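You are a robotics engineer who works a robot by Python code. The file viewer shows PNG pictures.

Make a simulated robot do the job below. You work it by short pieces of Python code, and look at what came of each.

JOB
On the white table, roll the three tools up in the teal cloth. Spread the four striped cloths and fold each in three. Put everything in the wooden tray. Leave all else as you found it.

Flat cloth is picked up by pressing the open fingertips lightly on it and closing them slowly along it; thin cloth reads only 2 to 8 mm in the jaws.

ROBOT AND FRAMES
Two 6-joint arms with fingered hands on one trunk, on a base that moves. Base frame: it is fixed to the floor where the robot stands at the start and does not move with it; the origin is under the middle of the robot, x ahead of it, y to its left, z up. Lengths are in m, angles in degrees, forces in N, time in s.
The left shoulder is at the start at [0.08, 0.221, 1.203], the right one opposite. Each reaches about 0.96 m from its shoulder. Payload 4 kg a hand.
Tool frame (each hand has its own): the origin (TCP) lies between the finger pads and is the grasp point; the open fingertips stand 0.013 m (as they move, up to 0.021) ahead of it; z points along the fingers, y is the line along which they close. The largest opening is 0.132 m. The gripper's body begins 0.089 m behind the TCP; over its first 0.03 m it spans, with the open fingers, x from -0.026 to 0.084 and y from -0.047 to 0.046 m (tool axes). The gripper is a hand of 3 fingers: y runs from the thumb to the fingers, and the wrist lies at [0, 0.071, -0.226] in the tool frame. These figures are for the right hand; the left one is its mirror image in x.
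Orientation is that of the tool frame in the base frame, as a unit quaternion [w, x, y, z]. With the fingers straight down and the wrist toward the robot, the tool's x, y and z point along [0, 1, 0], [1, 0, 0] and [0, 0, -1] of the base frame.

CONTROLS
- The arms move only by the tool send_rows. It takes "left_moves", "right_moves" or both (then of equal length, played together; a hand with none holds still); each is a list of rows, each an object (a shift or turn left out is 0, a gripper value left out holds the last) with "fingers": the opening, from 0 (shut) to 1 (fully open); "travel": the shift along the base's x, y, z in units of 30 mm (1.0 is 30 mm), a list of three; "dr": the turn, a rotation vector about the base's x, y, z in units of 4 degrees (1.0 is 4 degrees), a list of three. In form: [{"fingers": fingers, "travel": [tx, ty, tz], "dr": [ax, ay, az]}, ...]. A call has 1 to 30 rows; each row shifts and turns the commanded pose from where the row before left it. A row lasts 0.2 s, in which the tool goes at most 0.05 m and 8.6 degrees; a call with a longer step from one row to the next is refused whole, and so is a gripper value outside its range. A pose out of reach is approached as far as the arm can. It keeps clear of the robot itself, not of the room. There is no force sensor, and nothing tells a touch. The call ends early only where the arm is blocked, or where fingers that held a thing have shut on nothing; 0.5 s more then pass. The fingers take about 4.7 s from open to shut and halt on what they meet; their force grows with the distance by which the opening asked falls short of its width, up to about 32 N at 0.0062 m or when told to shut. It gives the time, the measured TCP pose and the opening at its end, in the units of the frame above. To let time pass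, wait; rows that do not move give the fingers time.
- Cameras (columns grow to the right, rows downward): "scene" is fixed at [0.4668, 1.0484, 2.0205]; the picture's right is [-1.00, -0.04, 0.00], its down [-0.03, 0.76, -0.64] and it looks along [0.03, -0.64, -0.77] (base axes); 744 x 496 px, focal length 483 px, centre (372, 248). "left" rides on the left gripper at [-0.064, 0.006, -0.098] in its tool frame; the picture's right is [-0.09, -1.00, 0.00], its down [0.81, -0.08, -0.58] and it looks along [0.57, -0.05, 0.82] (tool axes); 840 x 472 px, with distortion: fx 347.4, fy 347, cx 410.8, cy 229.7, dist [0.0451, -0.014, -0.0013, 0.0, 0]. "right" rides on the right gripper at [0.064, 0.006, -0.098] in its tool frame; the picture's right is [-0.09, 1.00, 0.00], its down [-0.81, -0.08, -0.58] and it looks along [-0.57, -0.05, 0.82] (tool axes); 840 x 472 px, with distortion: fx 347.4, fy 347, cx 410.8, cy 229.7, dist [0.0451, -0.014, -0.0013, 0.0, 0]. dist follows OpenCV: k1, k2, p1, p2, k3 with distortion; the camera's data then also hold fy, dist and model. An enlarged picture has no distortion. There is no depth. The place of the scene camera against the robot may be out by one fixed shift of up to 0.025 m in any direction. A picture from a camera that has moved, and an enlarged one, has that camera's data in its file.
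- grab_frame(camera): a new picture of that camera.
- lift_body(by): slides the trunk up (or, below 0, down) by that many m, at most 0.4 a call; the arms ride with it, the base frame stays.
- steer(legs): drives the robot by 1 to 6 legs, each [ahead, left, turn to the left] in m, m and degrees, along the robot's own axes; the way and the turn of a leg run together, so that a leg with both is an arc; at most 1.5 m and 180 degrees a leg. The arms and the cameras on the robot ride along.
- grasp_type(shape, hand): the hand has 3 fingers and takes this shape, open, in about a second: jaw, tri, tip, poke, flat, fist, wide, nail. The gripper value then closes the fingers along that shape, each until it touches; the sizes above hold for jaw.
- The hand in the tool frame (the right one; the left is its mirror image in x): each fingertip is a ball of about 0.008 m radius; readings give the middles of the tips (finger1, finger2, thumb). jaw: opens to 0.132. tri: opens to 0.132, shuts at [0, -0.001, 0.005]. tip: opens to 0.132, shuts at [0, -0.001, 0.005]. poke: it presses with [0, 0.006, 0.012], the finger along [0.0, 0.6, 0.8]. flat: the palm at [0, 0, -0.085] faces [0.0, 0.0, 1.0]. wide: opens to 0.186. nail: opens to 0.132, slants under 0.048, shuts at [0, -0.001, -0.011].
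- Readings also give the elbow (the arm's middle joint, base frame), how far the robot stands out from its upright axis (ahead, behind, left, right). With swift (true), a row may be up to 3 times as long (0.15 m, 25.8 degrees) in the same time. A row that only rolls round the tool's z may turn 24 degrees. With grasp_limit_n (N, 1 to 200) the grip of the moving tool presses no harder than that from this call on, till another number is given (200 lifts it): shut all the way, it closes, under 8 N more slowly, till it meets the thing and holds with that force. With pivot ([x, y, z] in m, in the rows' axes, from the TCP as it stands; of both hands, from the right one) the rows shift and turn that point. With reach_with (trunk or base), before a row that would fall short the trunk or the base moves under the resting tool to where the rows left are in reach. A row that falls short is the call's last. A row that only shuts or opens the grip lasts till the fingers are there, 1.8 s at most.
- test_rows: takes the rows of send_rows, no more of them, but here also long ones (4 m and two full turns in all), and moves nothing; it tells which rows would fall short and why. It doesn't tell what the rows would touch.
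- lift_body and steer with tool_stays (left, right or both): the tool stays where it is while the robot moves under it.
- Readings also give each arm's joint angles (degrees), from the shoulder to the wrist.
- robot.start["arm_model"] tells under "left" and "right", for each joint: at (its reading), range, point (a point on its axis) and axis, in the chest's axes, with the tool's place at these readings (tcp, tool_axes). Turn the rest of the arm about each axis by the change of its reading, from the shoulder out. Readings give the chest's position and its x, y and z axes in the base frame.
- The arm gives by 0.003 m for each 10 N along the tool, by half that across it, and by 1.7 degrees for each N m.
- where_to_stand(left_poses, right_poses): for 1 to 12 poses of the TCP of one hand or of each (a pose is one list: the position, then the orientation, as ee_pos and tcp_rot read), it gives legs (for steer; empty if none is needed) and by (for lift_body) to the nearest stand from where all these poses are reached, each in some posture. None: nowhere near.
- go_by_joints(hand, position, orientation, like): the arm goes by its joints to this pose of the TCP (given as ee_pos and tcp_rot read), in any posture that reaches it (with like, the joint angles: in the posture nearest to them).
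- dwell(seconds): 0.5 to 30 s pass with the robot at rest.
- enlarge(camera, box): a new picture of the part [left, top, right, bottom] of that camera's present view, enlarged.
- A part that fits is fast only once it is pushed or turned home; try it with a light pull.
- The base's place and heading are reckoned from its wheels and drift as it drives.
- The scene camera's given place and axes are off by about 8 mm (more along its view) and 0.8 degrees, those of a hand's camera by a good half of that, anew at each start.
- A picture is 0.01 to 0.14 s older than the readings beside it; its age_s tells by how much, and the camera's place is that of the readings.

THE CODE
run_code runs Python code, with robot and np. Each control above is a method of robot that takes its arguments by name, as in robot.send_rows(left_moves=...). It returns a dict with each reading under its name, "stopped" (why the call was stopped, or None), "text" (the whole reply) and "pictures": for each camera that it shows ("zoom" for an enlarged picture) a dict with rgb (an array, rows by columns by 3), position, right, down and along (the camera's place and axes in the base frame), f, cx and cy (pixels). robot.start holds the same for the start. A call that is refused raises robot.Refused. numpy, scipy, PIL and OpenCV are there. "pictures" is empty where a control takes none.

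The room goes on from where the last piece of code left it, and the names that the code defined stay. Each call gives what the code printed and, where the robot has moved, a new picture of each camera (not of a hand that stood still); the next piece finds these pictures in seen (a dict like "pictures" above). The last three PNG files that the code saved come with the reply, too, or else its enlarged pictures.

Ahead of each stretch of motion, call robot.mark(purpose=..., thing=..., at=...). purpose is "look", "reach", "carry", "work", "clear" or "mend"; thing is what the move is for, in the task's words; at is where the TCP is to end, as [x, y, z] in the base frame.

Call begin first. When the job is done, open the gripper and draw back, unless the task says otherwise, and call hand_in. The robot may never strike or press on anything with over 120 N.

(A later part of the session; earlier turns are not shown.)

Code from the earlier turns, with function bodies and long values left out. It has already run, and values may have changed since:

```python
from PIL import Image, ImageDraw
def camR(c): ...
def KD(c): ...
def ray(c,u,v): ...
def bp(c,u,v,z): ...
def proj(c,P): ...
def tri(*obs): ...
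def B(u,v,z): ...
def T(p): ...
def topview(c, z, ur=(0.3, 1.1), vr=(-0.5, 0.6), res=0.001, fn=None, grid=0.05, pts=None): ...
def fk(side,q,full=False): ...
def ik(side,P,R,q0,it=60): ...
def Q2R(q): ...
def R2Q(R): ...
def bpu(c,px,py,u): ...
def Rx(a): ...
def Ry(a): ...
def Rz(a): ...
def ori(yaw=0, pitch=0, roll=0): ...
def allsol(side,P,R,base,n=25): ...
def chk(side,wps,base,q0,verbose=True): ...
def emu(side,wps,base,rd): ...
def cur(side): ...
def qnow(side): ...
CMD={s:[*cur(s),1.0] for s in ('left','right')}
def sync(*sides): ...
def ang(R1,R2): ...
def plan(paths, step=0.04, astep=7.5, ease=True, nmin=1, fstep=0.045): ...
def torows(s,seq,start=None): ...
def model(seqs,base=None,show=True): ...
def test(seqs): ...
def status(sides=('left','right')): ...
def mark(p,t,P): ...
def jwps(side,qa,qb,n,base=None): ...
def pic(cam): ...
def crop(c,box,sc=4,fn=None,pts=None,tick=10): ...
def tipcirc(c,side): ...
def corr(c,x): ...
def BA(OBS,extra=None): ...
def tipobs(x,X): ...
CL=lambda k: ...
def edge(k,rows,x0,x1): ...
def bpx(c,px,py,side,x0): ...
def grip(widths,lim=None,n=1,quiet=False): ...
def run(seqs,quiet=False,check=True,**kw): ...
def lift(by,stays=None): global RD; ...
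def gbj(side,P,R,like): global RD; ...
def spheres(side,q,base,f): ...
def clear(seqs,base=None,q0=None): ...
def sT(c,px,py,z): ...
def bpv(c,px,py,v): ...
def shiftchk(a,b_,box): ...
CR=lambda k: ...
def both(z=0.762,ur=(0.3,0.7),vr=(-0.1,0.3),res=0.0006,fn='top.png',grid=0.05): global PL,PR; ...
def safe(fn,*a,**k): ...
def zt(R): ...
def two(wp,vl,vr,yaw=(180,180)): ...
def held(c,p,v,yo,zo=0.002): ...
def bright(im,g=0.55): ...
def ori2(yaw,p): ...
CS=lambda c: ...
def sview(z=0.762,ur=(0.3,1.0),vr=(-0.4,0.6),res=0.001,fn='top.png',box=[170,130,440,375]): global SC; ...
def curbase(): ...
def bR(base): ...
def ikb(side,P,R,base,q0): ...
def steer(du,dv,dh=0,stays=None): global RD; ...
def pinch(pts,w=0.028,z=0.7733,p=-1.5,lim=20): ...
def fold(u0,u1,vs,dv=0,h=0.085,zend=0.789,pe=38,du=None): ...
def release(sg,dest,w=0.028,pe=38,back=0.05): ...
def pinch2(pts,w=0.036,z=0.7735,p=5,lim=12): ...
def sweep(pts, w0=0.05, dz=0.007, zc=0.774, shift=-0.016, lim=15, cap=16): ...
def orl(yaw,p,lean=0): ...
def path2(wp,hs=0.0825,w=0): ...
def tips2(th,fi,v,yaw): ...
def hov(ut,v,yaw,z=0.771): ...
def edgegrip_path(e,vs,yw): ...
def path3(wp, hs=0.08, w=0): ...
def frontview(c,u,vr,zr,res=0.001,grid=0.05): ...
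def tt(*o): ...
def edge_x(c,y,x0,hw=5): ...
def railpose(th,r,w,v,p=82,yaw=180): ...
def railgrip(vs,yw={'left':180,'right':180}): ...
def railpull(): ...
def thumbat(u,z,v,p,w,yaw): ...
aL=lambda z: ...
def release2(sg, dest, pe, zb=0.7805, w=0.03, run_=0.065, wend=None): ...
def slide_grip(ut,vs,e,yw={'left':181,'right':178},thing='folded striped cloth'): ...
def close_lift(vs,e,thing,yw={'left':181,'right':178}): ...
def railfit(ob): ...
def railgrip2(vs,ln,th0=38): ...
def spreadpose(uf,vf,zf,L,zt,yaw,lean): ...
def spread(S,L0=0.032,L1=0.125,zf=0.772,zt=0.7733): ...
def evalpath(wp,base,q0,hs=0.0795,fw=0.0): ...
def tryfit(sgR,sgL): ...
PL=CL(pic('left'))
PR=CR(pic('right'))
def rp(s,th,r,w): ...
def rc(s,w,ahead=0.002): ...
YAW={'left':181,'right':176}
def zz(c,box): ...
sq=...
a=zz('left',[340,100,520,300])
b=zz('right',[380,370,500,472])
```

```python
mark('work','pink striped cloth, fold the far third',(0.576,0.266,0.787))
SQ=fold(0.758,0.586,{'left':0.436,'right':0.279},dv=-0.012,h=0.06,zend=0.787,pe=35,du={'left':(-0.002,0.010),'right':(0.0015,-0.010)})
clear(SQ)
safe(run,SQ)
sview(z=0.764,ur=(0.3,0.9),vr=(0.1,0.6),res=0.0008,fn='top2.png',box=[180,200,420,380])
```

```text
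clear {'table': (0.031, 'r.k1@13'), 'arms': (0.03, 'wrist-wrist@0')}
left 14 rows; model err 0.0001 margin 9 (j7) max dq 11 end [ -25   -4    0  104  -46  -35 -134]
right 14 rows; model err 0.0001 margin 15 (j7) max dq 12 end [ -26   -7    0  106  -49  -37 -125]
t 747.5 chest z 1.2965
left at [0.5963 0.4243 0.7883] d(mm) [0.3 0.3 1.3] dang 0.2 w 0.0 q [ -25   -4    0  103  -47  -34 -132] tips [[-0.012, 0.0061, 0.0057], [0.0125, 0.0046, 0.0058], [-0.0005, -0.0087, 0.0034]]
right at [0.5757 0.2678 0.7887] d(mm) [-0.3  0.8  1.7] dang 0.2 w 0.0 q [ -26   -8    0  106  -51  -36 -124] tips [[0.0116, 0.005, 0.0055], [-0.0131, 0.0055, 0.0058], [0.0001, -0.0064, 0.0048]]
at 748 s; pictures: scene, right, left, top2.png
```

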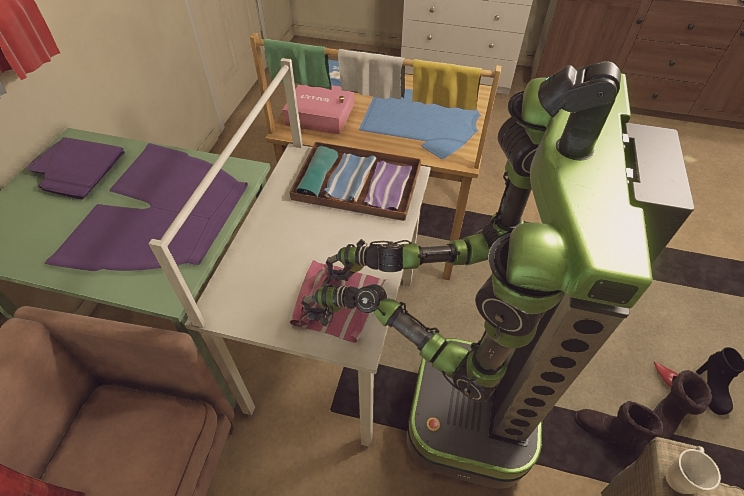

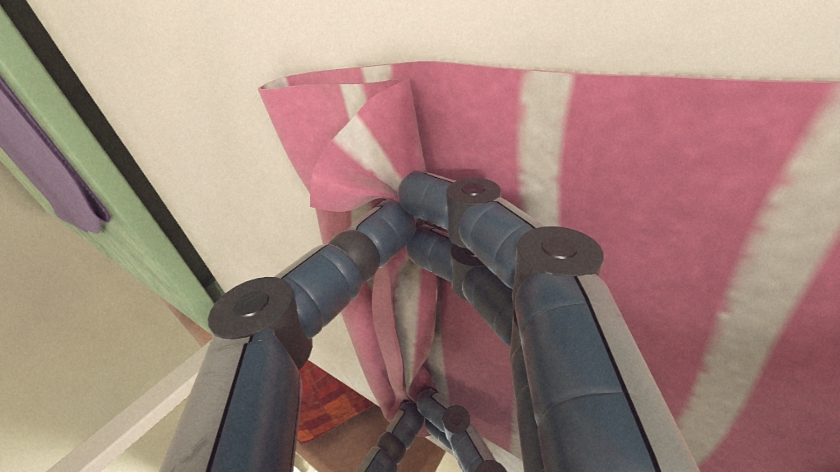

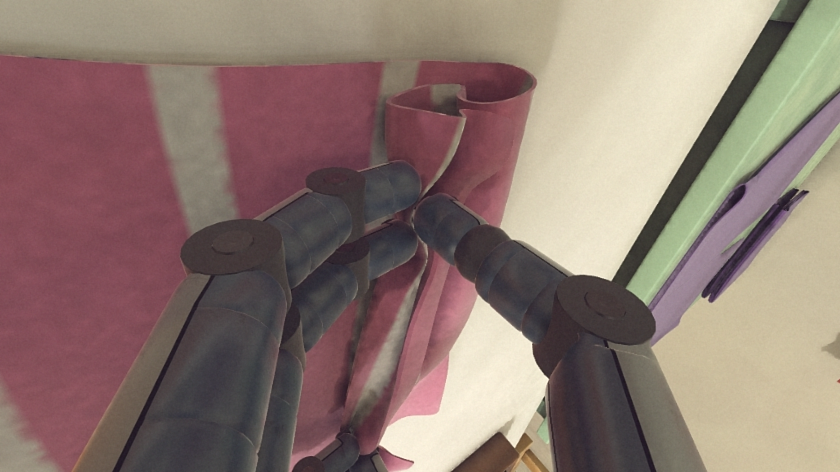

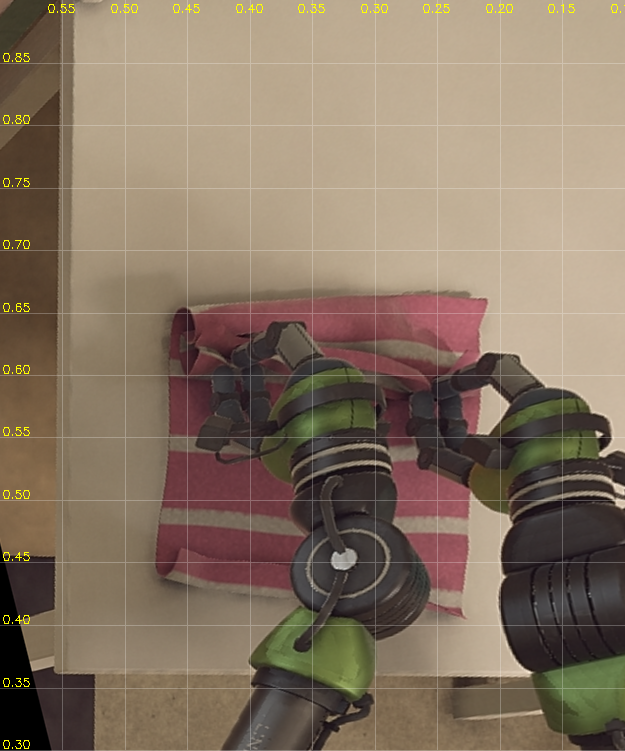

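```python
mark('mend','pink striped cloth, fold the far third (set the fold at the third)',(0.598,0.267,0.787))
P={}
for s,k in (('left',0.026),('right',0.022)):
    p=CMD[s][0].copy();y=YAW[s]
    P[s]=[((p[0]+0.025,p[1],0.806),ori(y,31),0),((p[0]+0.062,p[1],0.822),ori(y,26),0),((p[0]+0.048,p[1],0.808),ori(y,30),0),((p[0]+k,p[1],0.788),ori(y,35),0)]
SQ=plan(P,step=[0.014,0.014,0.012,0.01]);clear(SQ);safe(run,SQ)
sview(z=0.764,ur=(0.3,0.9),vr=(0.1,0.6),res=0.0008,fn='top2.png',box=[180,200,420,380])
```

```text
clear {'table': (0.032, 'r.k1@11'), 'arms': (0.032, 'wrist-wrist@0')}
left 12 rows; model err 0.0000 margin 19 (j7) max dq 5 end [ -23   -1    0  100  -44  -34 -135]
right 12 rows; model err 0.0000 margin 25 (j7) max dq 5 end [ -24   -4    0  103  -48  -36 -127]
t 750.5 chest z 1.2965
left at [0.6212 0.4245 0.7893] d(mm) [-0.8  0.5  1.3] dang 0.2 w 0.0 q [ -23   -1    0  100  -45  -33 -134] tips [[-0.012, 0.0061, 0.0057], [0.0125, 0.0046, 0.0058], [-0.0005, -0.0087, 0.0034]]
right at [0.5977 0.2679 0.79  ] d(mm) [-0.3  0.9  2. ] dang 0.2 w 0.0 q [ -24   -5    0  103  -48  -35 -126] tips [[0.0116, 0.005, 0.0055], [-0.0131, 0.0055, 0.0058], [0.0001, -0.0064, 0.0048]]
at 751 s; pictures: scene, right, left, top2.png
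```

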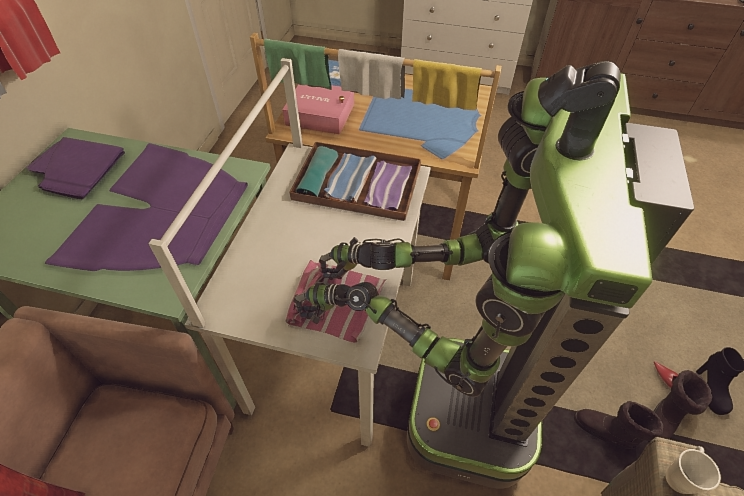

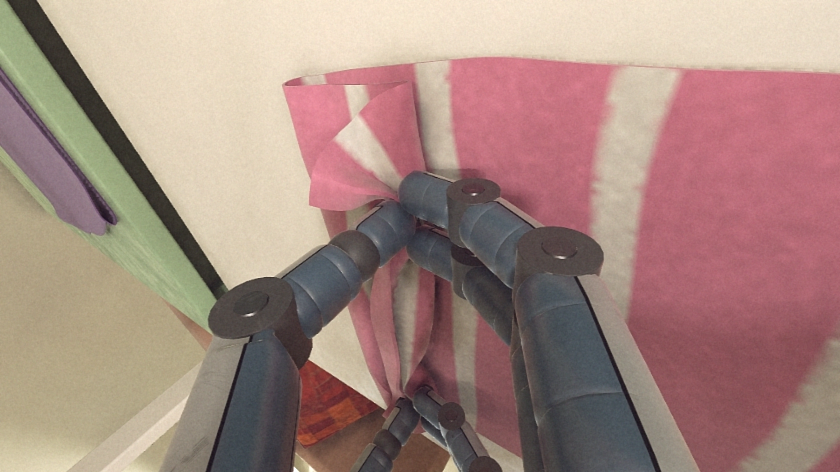

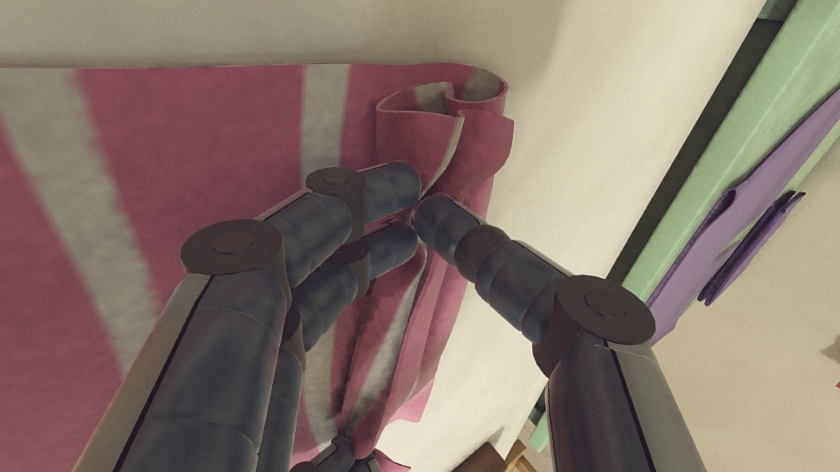

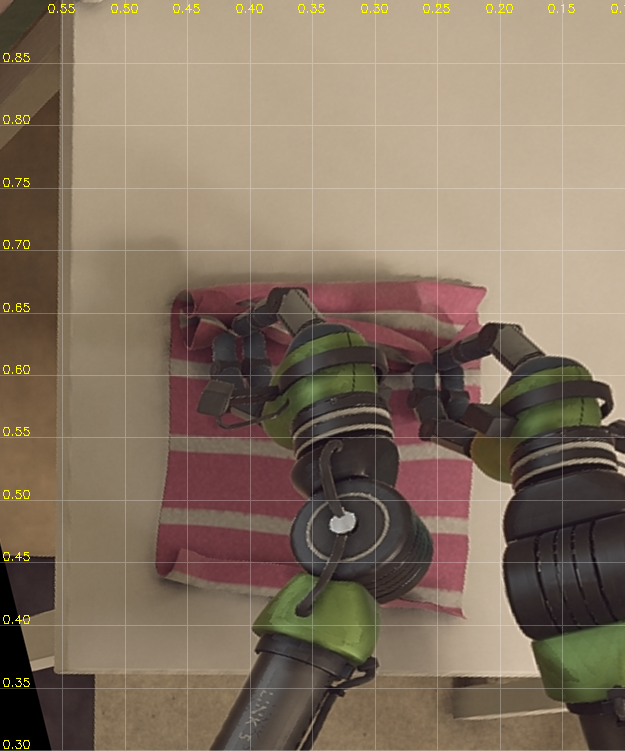

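```python
dest={'left':((0.465,0.425,0.818),ori(181,0)),'right':((0.45,0.267,0.818),ori(176,0))}
release2(1,dest,35,zb=0.7795,run_=0.095,wend=0.026)
both(z=0.764,ur=(0.35,0.72),vr=(0.15,0.55),res=0.0006)
sview(z=0.764,ur=(0.3,0.9),vr=(0.1,0.6),res=0.0008,fn='top2.png',box=[180,200,420,380])
```

```text
clear {'table': (0.033, 'r.k1@0'), 'arms': (0.033, 'wrist-wrist@14')}
left 15 rows; model err 0.0000 margin 12 (j7) max dq 7 end [ -26   -2    0  121  -18  -82 -157]
right 15 rows; model err 0.0000 margin 16 (j7) max dq 7 end [ -26   -5    0  123  -18  -82 -153]
t 754.1 chest z 1.2965
left at [0.4647 0.4254 0.8186] d(mm) [-0.3  0.4  0.6] dang 0.3 w 0.0263 q [ -26   -3    0  121  -18  -81 -157] tips [[-0.0126, 0.0212, 0.0049], [0.0124, 0.021, 0.0054], [0.0, -0.0219, 0.0043]]
right at [0.4493 0.2675 0.8196] d(mm) [-0.7  0.5  1.6] dang 0.4 w 0.0261 q [ -26   -6    0  123  -18  -81 -152] tips [[0.0114, 0.0212, 0.0054], [-0.0123, 0.0209, 0.0057], [0.0003, -0.0217, 0.0046]]
at 754 s; pictures: scene, right, left, top.png, top2.png
```

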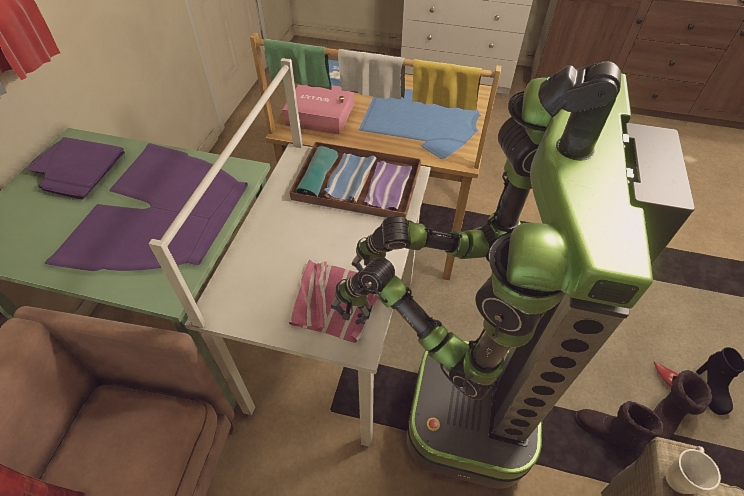

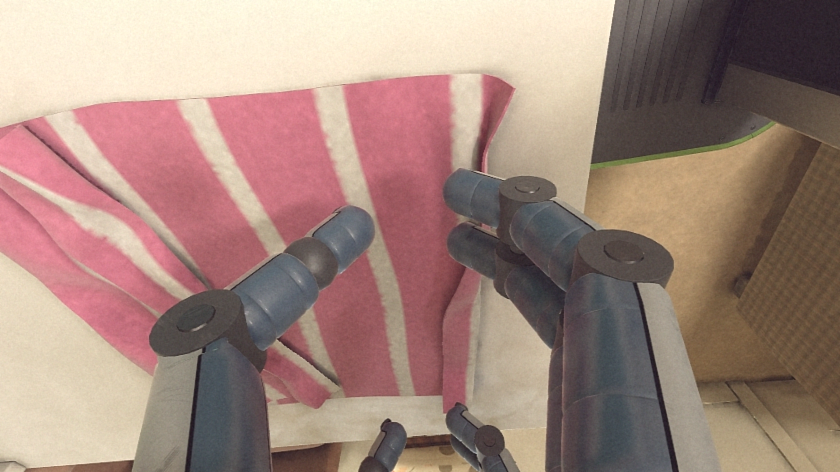

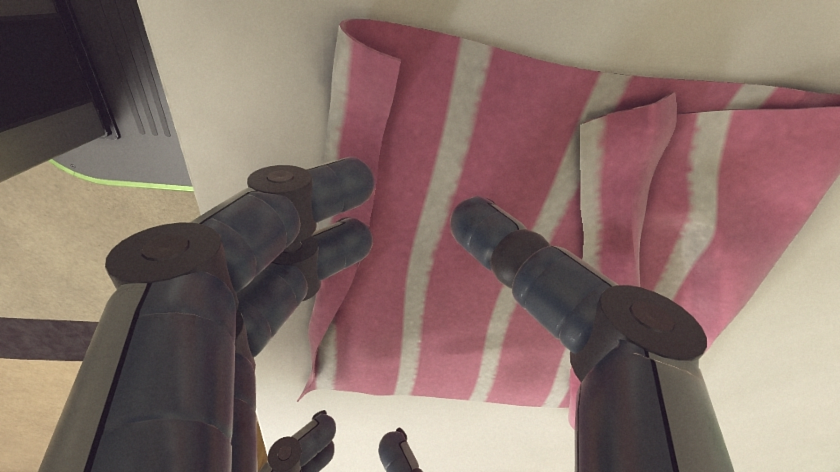

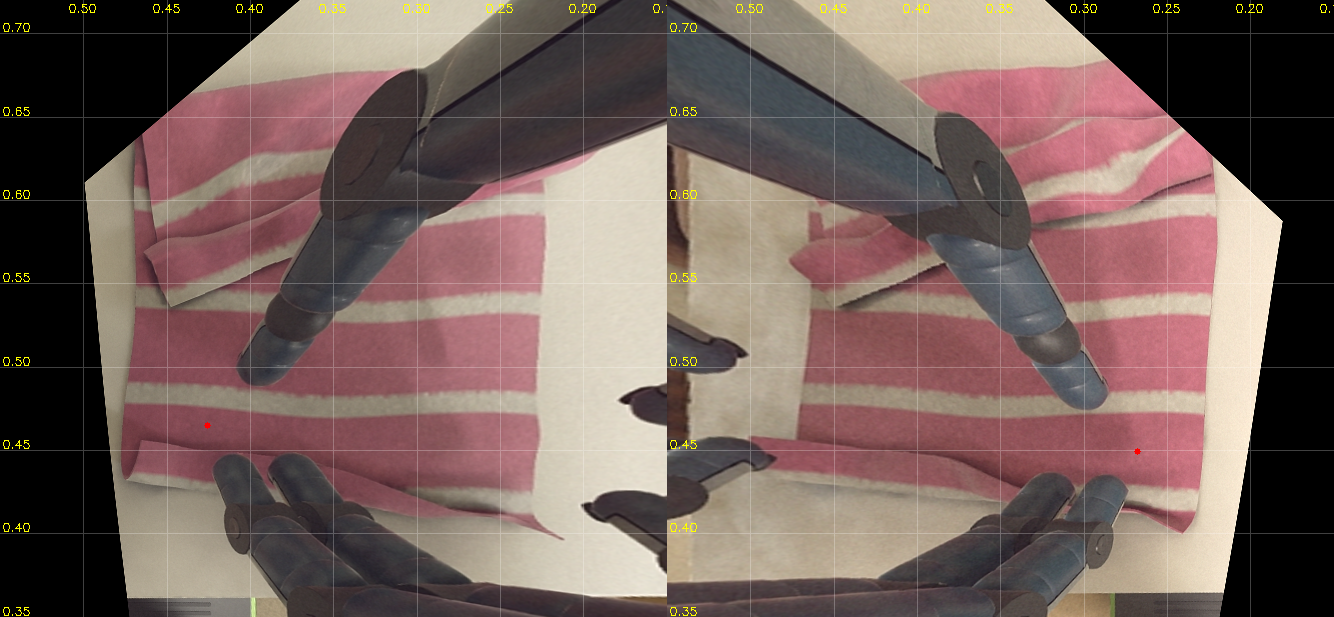

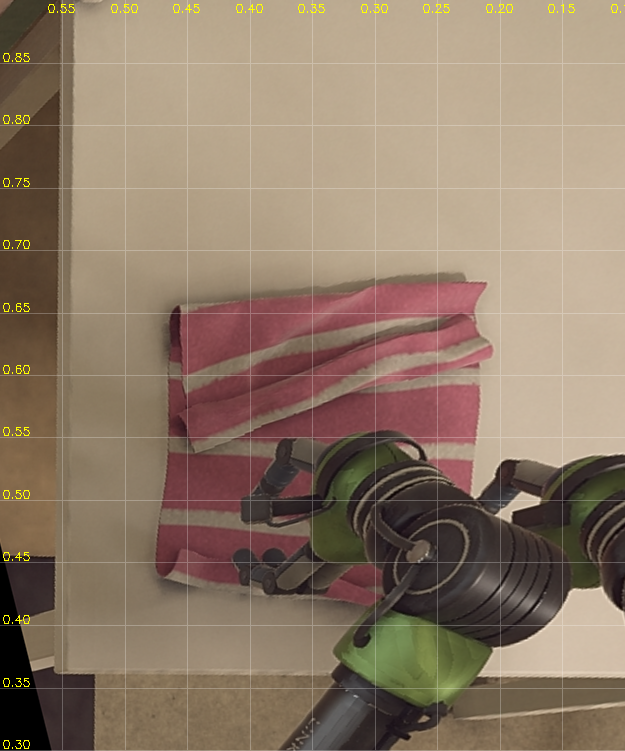

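```python
mark('mend','pink striped cloth, set the far flap straight',(0.593,0.428,0.775))
def pair(uf,zf,ut,zt,v,yaw=181,ln=0): return spreadpose(uf,v,zf,ut-uf,zt,yaw,ln)
v=0.428
P={'left':[pair(0.522,0.800,0.624,0.803,v),pair(0.522,0.780,0.624,0.783,v),pair(0.522,0.7688,0.624,0.7705,v),pair(0.522,0.7688,0.644,0.7705,v),pair(0.522,0.7688,0.664,0.7705,v),pair(0.525,0.785,0.664,0.789,v),pair(0.56,0.805,0.668,0.805,v)]}
SQ=plan(P,step=[0.02,0.012,0.006,0.006,0.006,0.009,0.014],fstep=0.038);clear(SQ);safe(run,SQ)
sview(z=0.764,ur=(0.3,0.9),vr=(0.1,0.6),res=0.0008,fn='top2.png',box=[180,200,420,380])
both(z=0.764,ur=(0.35,0.72),vr=(0.15,0.55),res=0.0006)
```

```text
clear {'arms': (0.035, 'wrist-wrist@0')}
left 33 rows; model err 0.0001 margin 9 (j7) max dq 2 end [ -18   17    0   95  -13  -74 -163]
t 761.4 chest z 1.2965
left at [0.6131 0.4285 0.8102] d(mm) [-0.2 -0.4  0.2] dang 0.3 w 0.0876 q [ -18   17    0   95  -14  -73 -162] tips [[-0.0124, 0.0516, 0.0057], [0.0125, 0.0514, 0.0046], [0.0003, -0.0519, 0.0047]]
at 761 s; pictures: scene, left, top2.png, top.png
```

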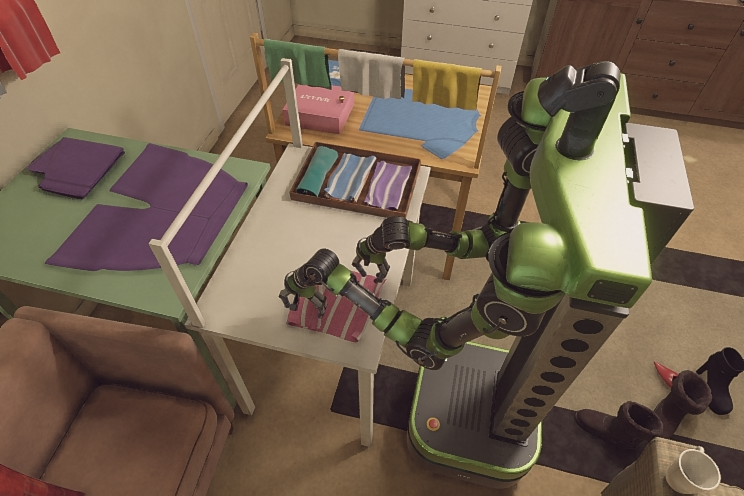

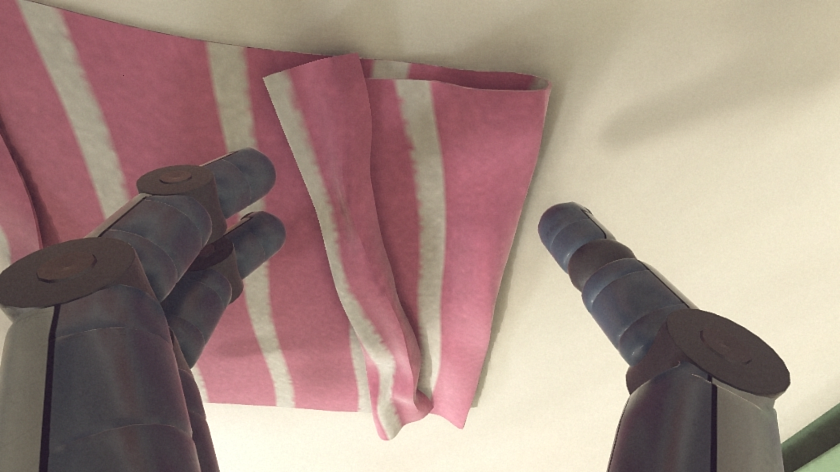

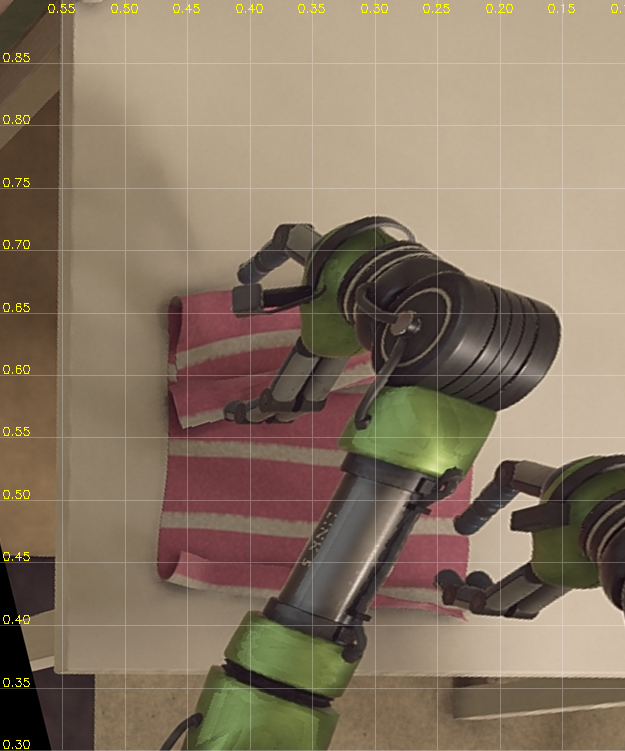

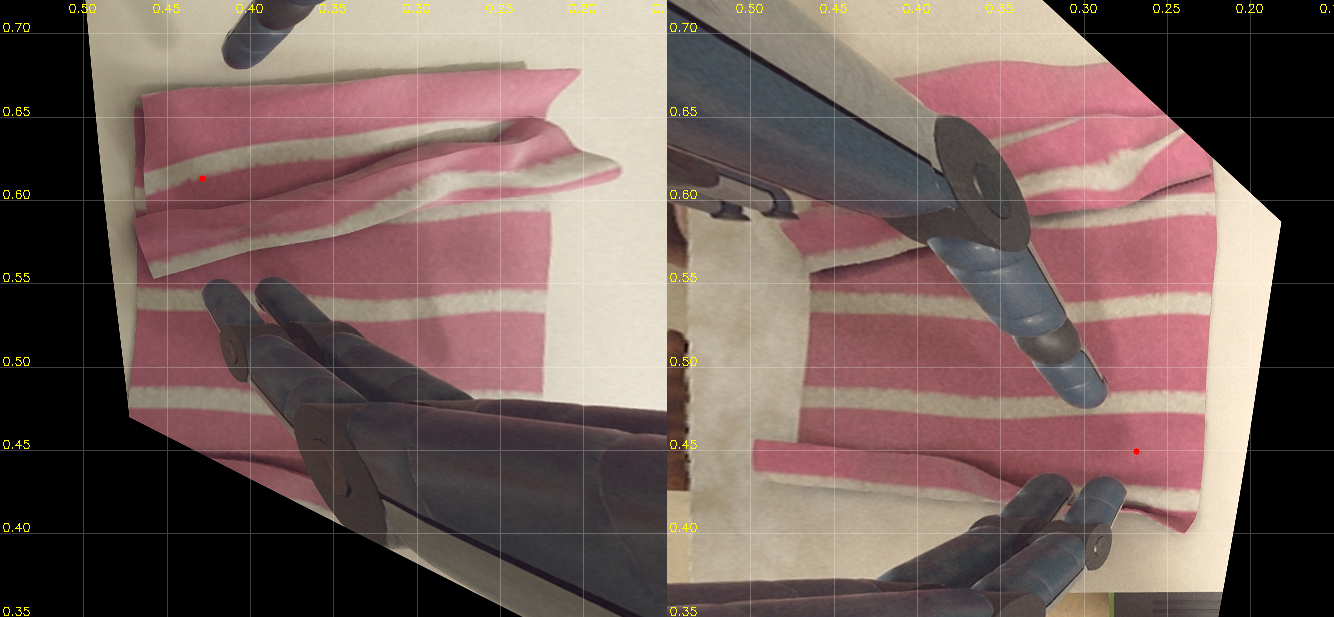

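```python
v=0.434
P={'left':[pair(0.534,0.782,0.636,0.785,v),pair(0.534,0.7688,0.636,0.7703,v),pair(0.534,0.7688,0.654,0.7703,v),pair(0.534,0.7688,0.672,0.7703,v),pair(0.537,0.785,0.672,0.789,v),pair(0.575,0.805,0.668,0.805,0.425)]}
SQ=plan(P,step=[0.014,0.006,0.006,0.006,0.009,0.014],fstep=0.038);clear(SQ);safe(run,SQ)
sview(z=0.764,ur=(0.3,0.9),vr=(0.1,0.6),res=0.0008,fn='top2.png',box=[180,200,420,380])
both(z=0.764,ur=(0.35,0.72),vr=(0.15,0.55),res=0.0006)
```

```text
clear {'arms': (0.086, 'wrist-j7@4')}
left 24 rows; model err 0.0001 margin 9 (j7) max dq 3 end [ -18   18    0   93  -13  -74 -163]
t 766.9 chest z 1.2965
left at [0.6199 0.4256 0.81  ] d(mm) [-0.9 -0.2 -0. ] dang 0.4 w 0.0744 q [ -18   18    0   93  -14  -73 -162] tips [[-0.012, 0.0443, 0.0045], [0.0113, 0.046, 0.0048], [0.0001, -0.0458, 0.0038]]
at 767 s; pictures: scene, left, top2.png, top.png
```

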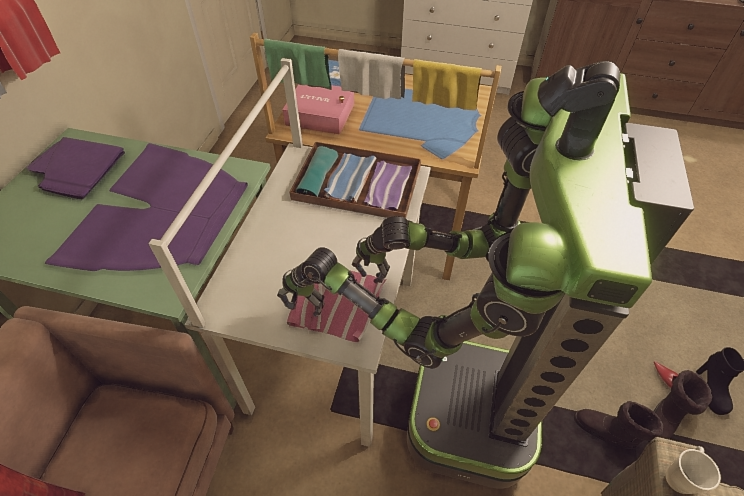

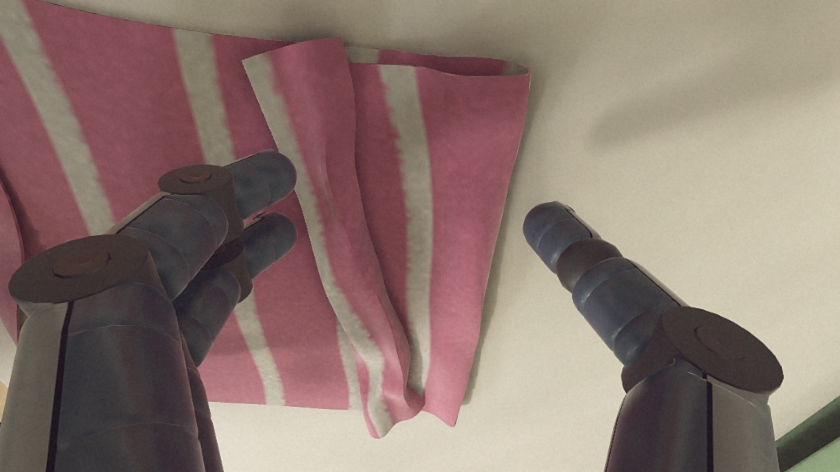

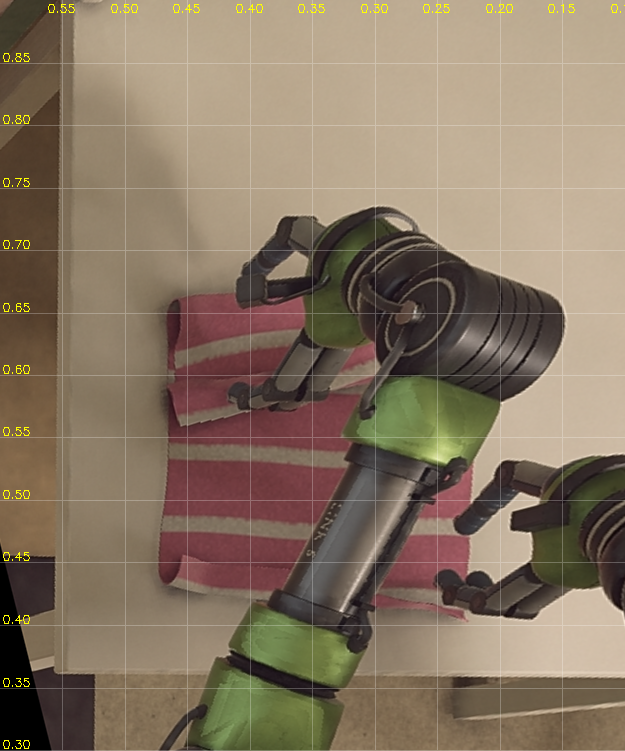

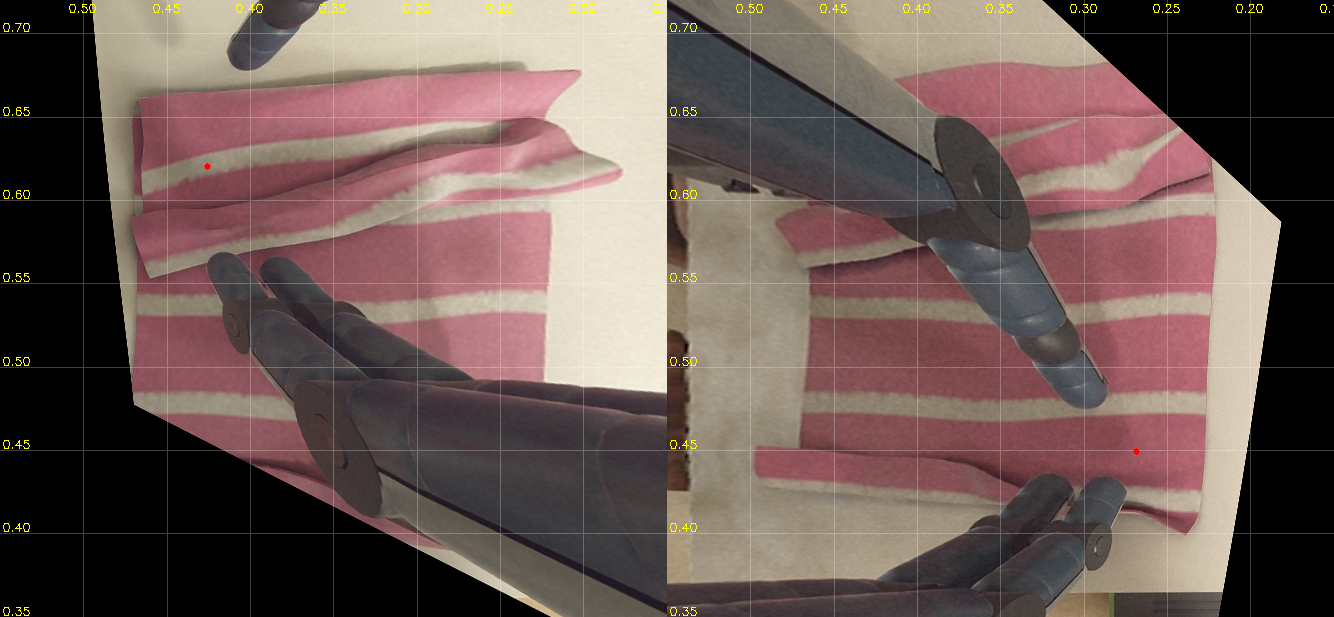

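```python
mark('mend','pink striped cloth, smooth the turned-back far hem',(0.60,0.275,0.776))
def sweepF(ut,u0,u1,v,yaw,ln,zt=0.7699,zf=0.772):
    return [pair(u0-0.003,zf+0.022,ut,zt+0.022,v,yaw,ln),pair(u0,zf+0.0005,ut,zt,v,yaw,ln),pair((u0+u1)/2,zf,ut,zt,v,yaw,ln),pair(u1,zf-0.0005,ut,zt,v,yaw,ln),pair(u1-0.002,zf+0.016,ut,zt+0.014,v,yaw,ln)]
P={'left':sweepF(0.651,0.612,0.515,0.415,183,-4),'right':sweepF(0.665,0.638,0.535,0.275,180,4)}
P['left'].append(((0.50,0.42,0.82),ori(181,0),0.07));P['right'].append(((0.50,0.268,0.82),ori(178,0),0.07))
SQ=plan(P,step=[0.022,0.008,0.008,0.008,0.008,0.018],fstep=0.038);clear(SQ);safe(run,SQ)
sview(z=0.764,ur=(0.3,0.9),vr=(0.1,0.6),res=0.0008,fn='top2.png',box=[180,200,420,380])
both(z=0.764,ur=(0.35,0.72),vr=(0.15,0.55),res=0.0006)
```

```text
clear {'table': (0.049, 'r.kt@14'), 'arms': (0.028, 'wrist-wrist@46')}
left 47 rows; model err 0.0001 margin 9 (j7) max dq 2 end [ -24    3    0  115  -17  -82 -159]
right 47 rows; model err 0.0001 margin 9 (j7) max dq 5 end [ -22    2    0  116  -15  -81 -158]
t 777.6 chest z 1.2965
left at [0.4988 0.42   0.8212] d(mm) [-1.2 -0.   1.2] dang 0.2 w 0.0698 q [ -25    2    0  116  -17  -81 -158] tips [[-0.0117, 0.0419, 0.0051], [0.0112, 0.043, 0.0056], [-0.0004, -0.0443, 0.0038]]
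right at [0.4997 0.2689 0.8222] d(mm) [-0.3  0.9  2.2] dang 0.5 w 0.0696 q [ -22    1    0  116  -15  -80 -157] tips [[0.0122, 0.0423, 0.0049], [-0.0116, 0.0429, 0.0055], [0.0002, -0.0441, 0.0042]]
at 778 s; pictures: scene, right, left, top2.png, top.png
```

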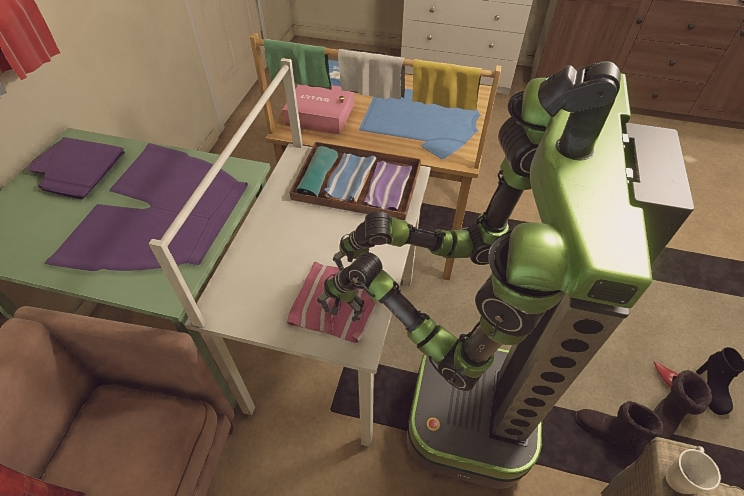

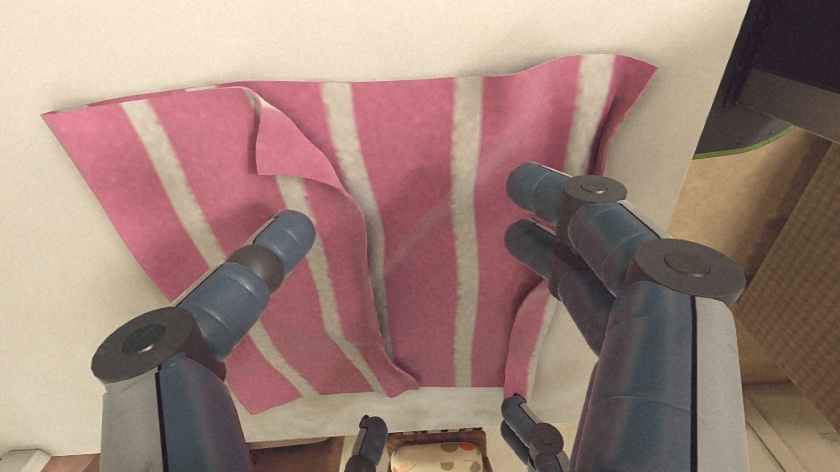

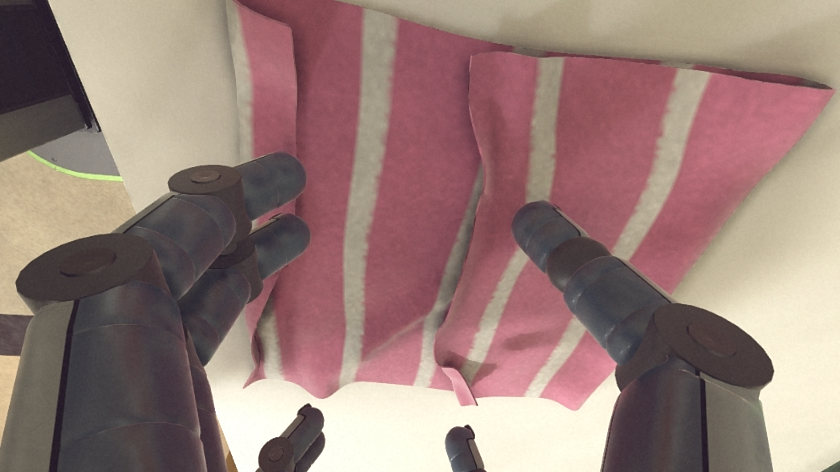

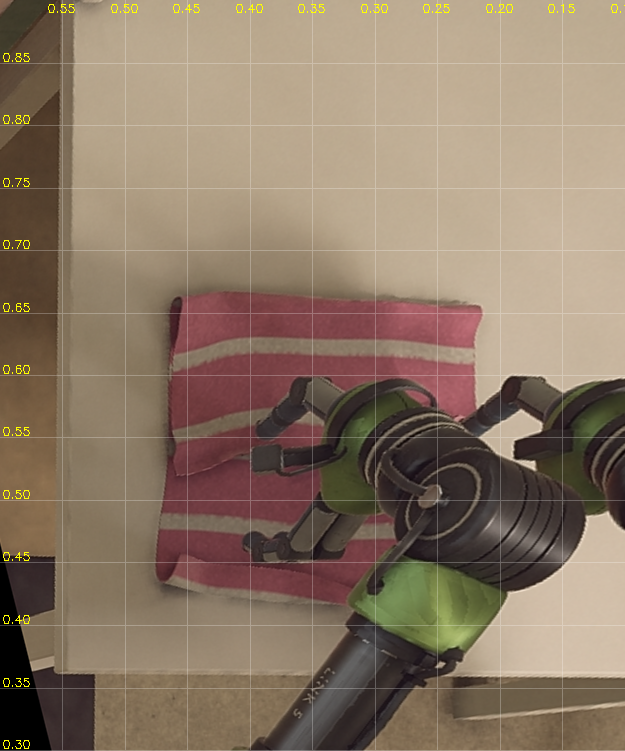

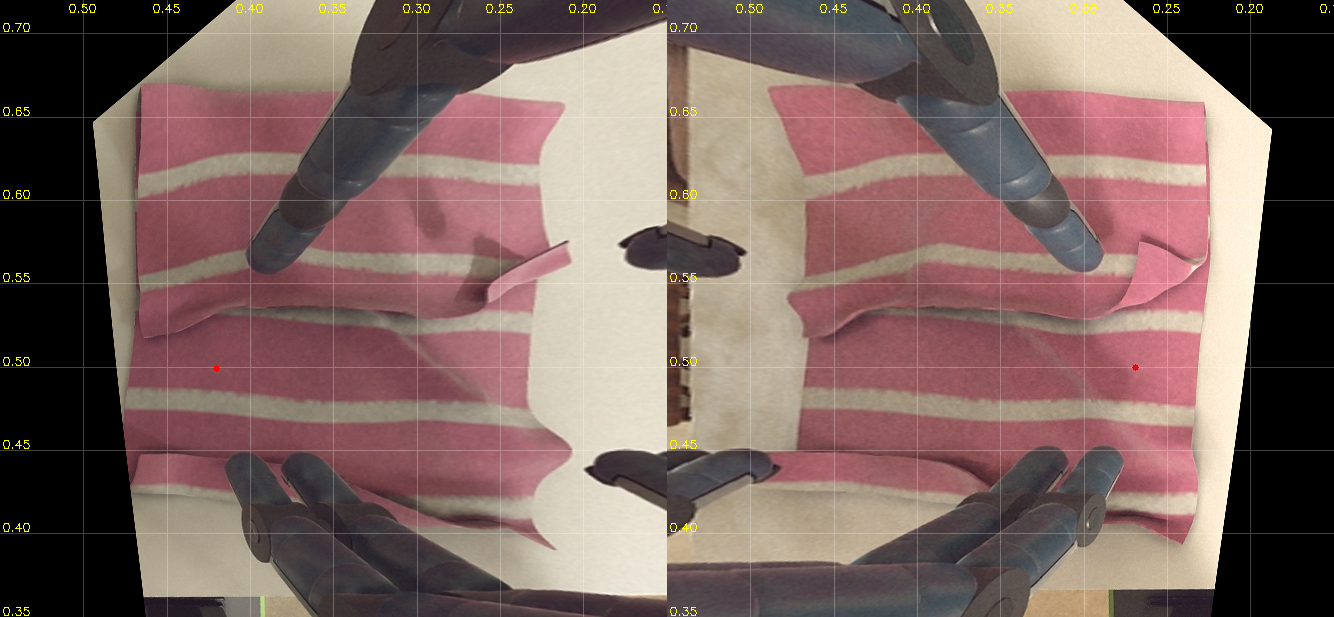

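```python
mark('mend','pink striped cloth, smooth the dog-ear and the near hem',(0.565,0.25,0.776))
def sweepD(T0,L0,L1,yaw,ln,zt,zf):
    d=np.array([np.cos(np.radians(yaw-180)),np.sin(np.radians(yaw-180))]);T0=np.array(T0)
    def pz(L,zf_,zt_): f=T0-d*L;return spreadpose(f[0],f[1],zf_,L,zt_,yaw,ln)
    return [pz(L0+0.003,zf+0.024,zt+0.024),pz(L0,zf+0.0005,zt),pz((L0+L1)/2,zf,zt),pz(L1,zf-0.0007,zt),pz(L1+0.002,zf+0.016,zt+0.014)]
P={'left':sweepD((0.487,0.412),0.028,0.10,181,0,0.7686,0.7707),'right':sweepD((0.619,0.273),0.032,0.11,202,0,0.7699,0.772)}
P['left'].append(((0.435,0.428,0.812),ori(181,0),0.045));P['right'].append(((0.43,0.277,0.812),ori(178,0),0.045))
SQ=plan(P,step=[0.022,0.008,0.008,0.008,0.008,0.02],fstep=0.038);clear(SQ);safe(run,SQ)
sview(z=0.764,ur=(0.3,0.9),vr=(0.1,0.6),res=0.0008,fn='top2.png',box=[180,200,420,380])
both(z=0.763,ur=(0.35,0.72),vr=(0.15,0.55),res=0.0006)
```

```text
clear {'arms': (0.027, 'wrist-wrist@42')}
left 43 rows; model err 0.0001 margin 13 (j7) max dq 2 end [ -28   -7    0  124  -19  -82 -156]
right 43 rows; model err 0.0893 margin 0 (j7) max dq 5 end [ -29   -8    0  125  -19  -81 -152]
Traceback (most recent call last):
  File "code250", line 8, in <module>
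    SQ=plan(P,step=[0.022,0.008,0.008,0.008,0.008,0.02],fstep=0.038);clear(SQ);safe(run,SQ)
                                                                               ~~~~^^^^^^^^
  File "code41", line 4, in safe
    try: fn(*a,**k);return True
         ~~^^^^^^^^
  File "code27", line 6, in run
    assert all(v[0]<0.002 for v in res.values()),('model says out of reach',res)
           ~~~^^^^^^^^^^^^^^^^^^^^^^^^^^^^^^^^^^
AssertionError: ('model says out of reach', {'left': (np.float64(5.2653873563211255e-05), np.float64(13.412328106700869)), 'right': (np.float64(0.08926912166961289), np.float64(0.0))})
at 778 s; pictures: none, as the robot has not moved
```

```python
P={'left':sweepD((0.487,0.412),0.028,0.10,181,0,0.7686,0.7707),'right':sweepD((0.621,0.254),0.032,0.108,184,0,0.7699,0.772)}
P['left'].append(((0.435,0.428,0.812),ori(181,0),0.045));P['right'].append(((0.43,0.277,0.812),ori(178,0),0.045))
SQ=plan(P,step=[0.022,0.008,0.008,0.008,0.008,0.02],fstep=0.038);clear(SQ);safe(run,SQ)
sview(z=0.764,ur=(0.3,0.9),vr=(0.1,0.6),res=0.0008,fn='top2.png',box=[180,200,420,380])
both(z=0.763,ur=(0.35,0.72),vr=(0.15,0.55),res=0.0006)
```

```text
clear {'table': (0.049, 'r.kt@14'), 'arms': (0.027, 'wrist-wrist@41')}
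left 42 rows; model err 0.0001 margin 13 (j7) max dq 2 end [ -28   -7    0  124  -19  -82 -156]
right 42 rows; model err 0.0001 margin 3 (j7) max dq 3 end [ -29   -8    0  125  -19  -81 -152]
t 787.2 chest z 1.2965
left at [0.4337 0.4282 0.813 ] d(mm) [-1.3  0.2  1. ] dang 0.3 w 0.0442 q [ -28   -8    0  124  -19  -81 -155] tips [[-0.0128, 0.0298, 0.0047], [0.0116, 0.0298, 0.0049], [0.0002, -0.0291, 0.0042]]
right at [0.4295 0.2772 0.8142] d(mm) [-0.5  0.2  2.2] dang 0.2 w 0.0449 q [ -29   -8    0  125  -19  -81 -152] tips [[0.0111, 0.0317, 0.0052], [-0.0121, 0.0297, 0.0056], [0.0, -0.0305, 0.0035]]
at 787 s; pictures: scene, right, left, top2.png, top.png
```

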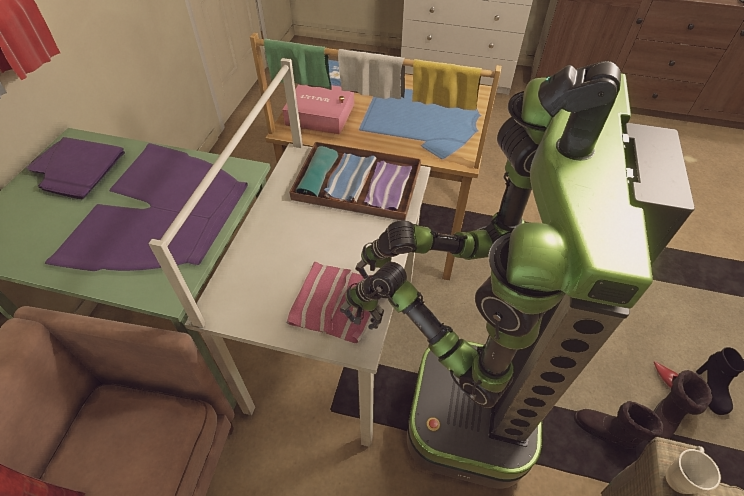

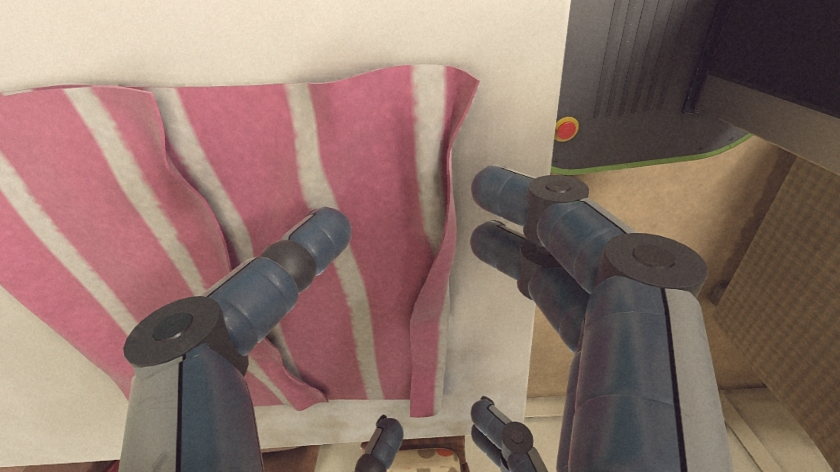

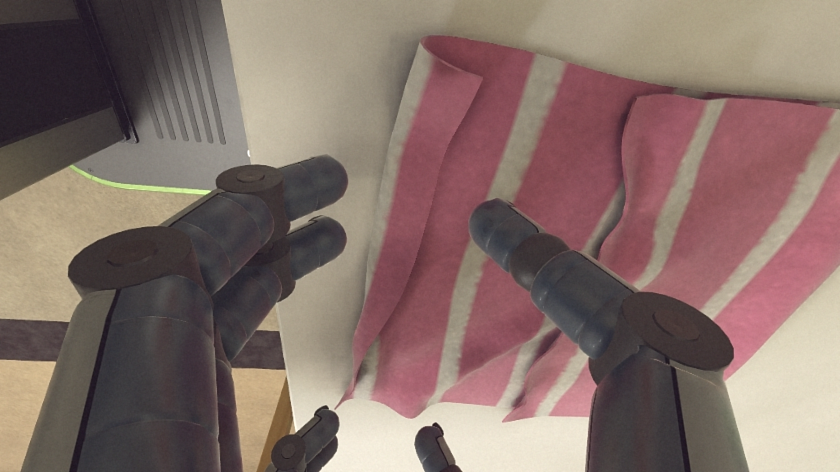

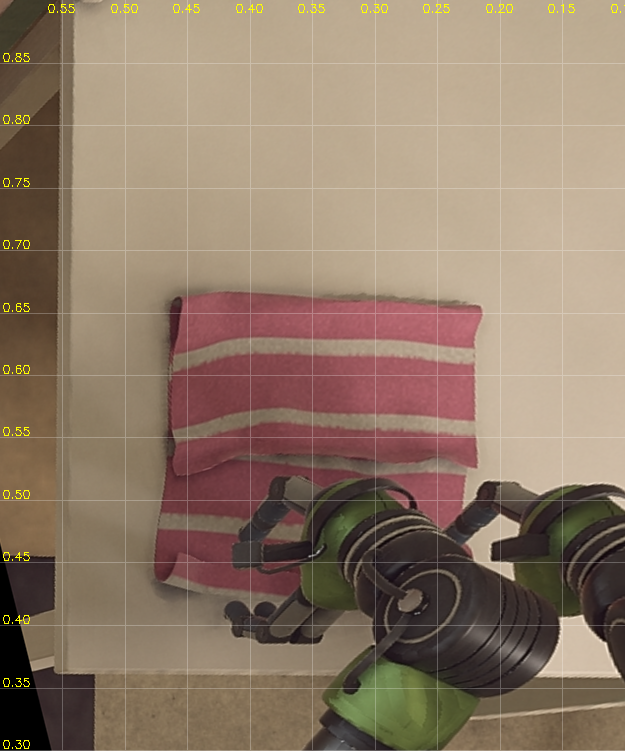

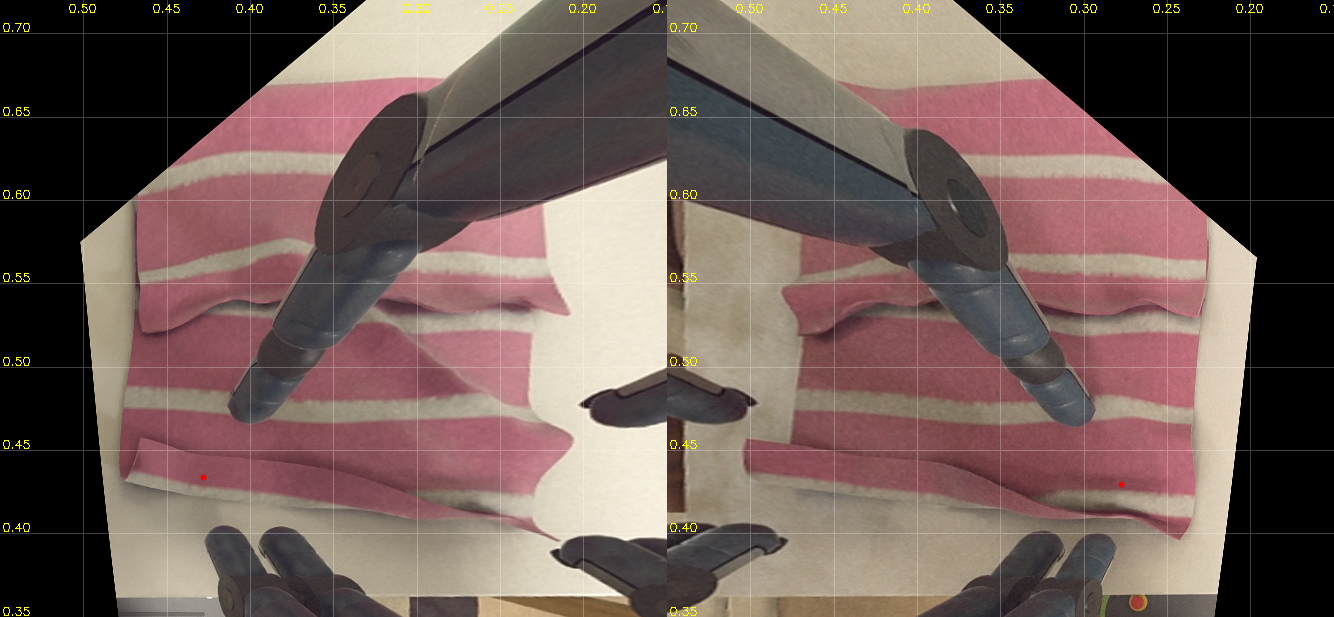

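```python
print('strip corner',tt((PL,483,77),(PR,411,416)))
print('stripe edge on loop',tt((PL,433,57),(PR,434,416)))
print('right corner',tt((PR,479,81),(PL,337,408)))
S2=CS(robot.enlarge(camera='scene',box=[335,295,395,350])['pictures']['zoom']);Image.fromarray(S2['rgb']).save('c.png')
a=zz('left',[330,20,560,240]);b=zz('right',[370,200,520,430])
Image.fromarray(a).save('a.png');Image.fromarray(b).save('b.png')
```

```text
strip corner (array([0.453 , 0.4692, 0.7802]), [0.0013, 0.0013])
stripe edge on loop (array([0.4356, 0.4734, 0.7788]), [0.0007, 0.0007])
right corner (array([0.3992, 0.2399, 0.7758]), [0.001, 0.001])
at 787 s; pictures: c.png, a.png, b.png
```

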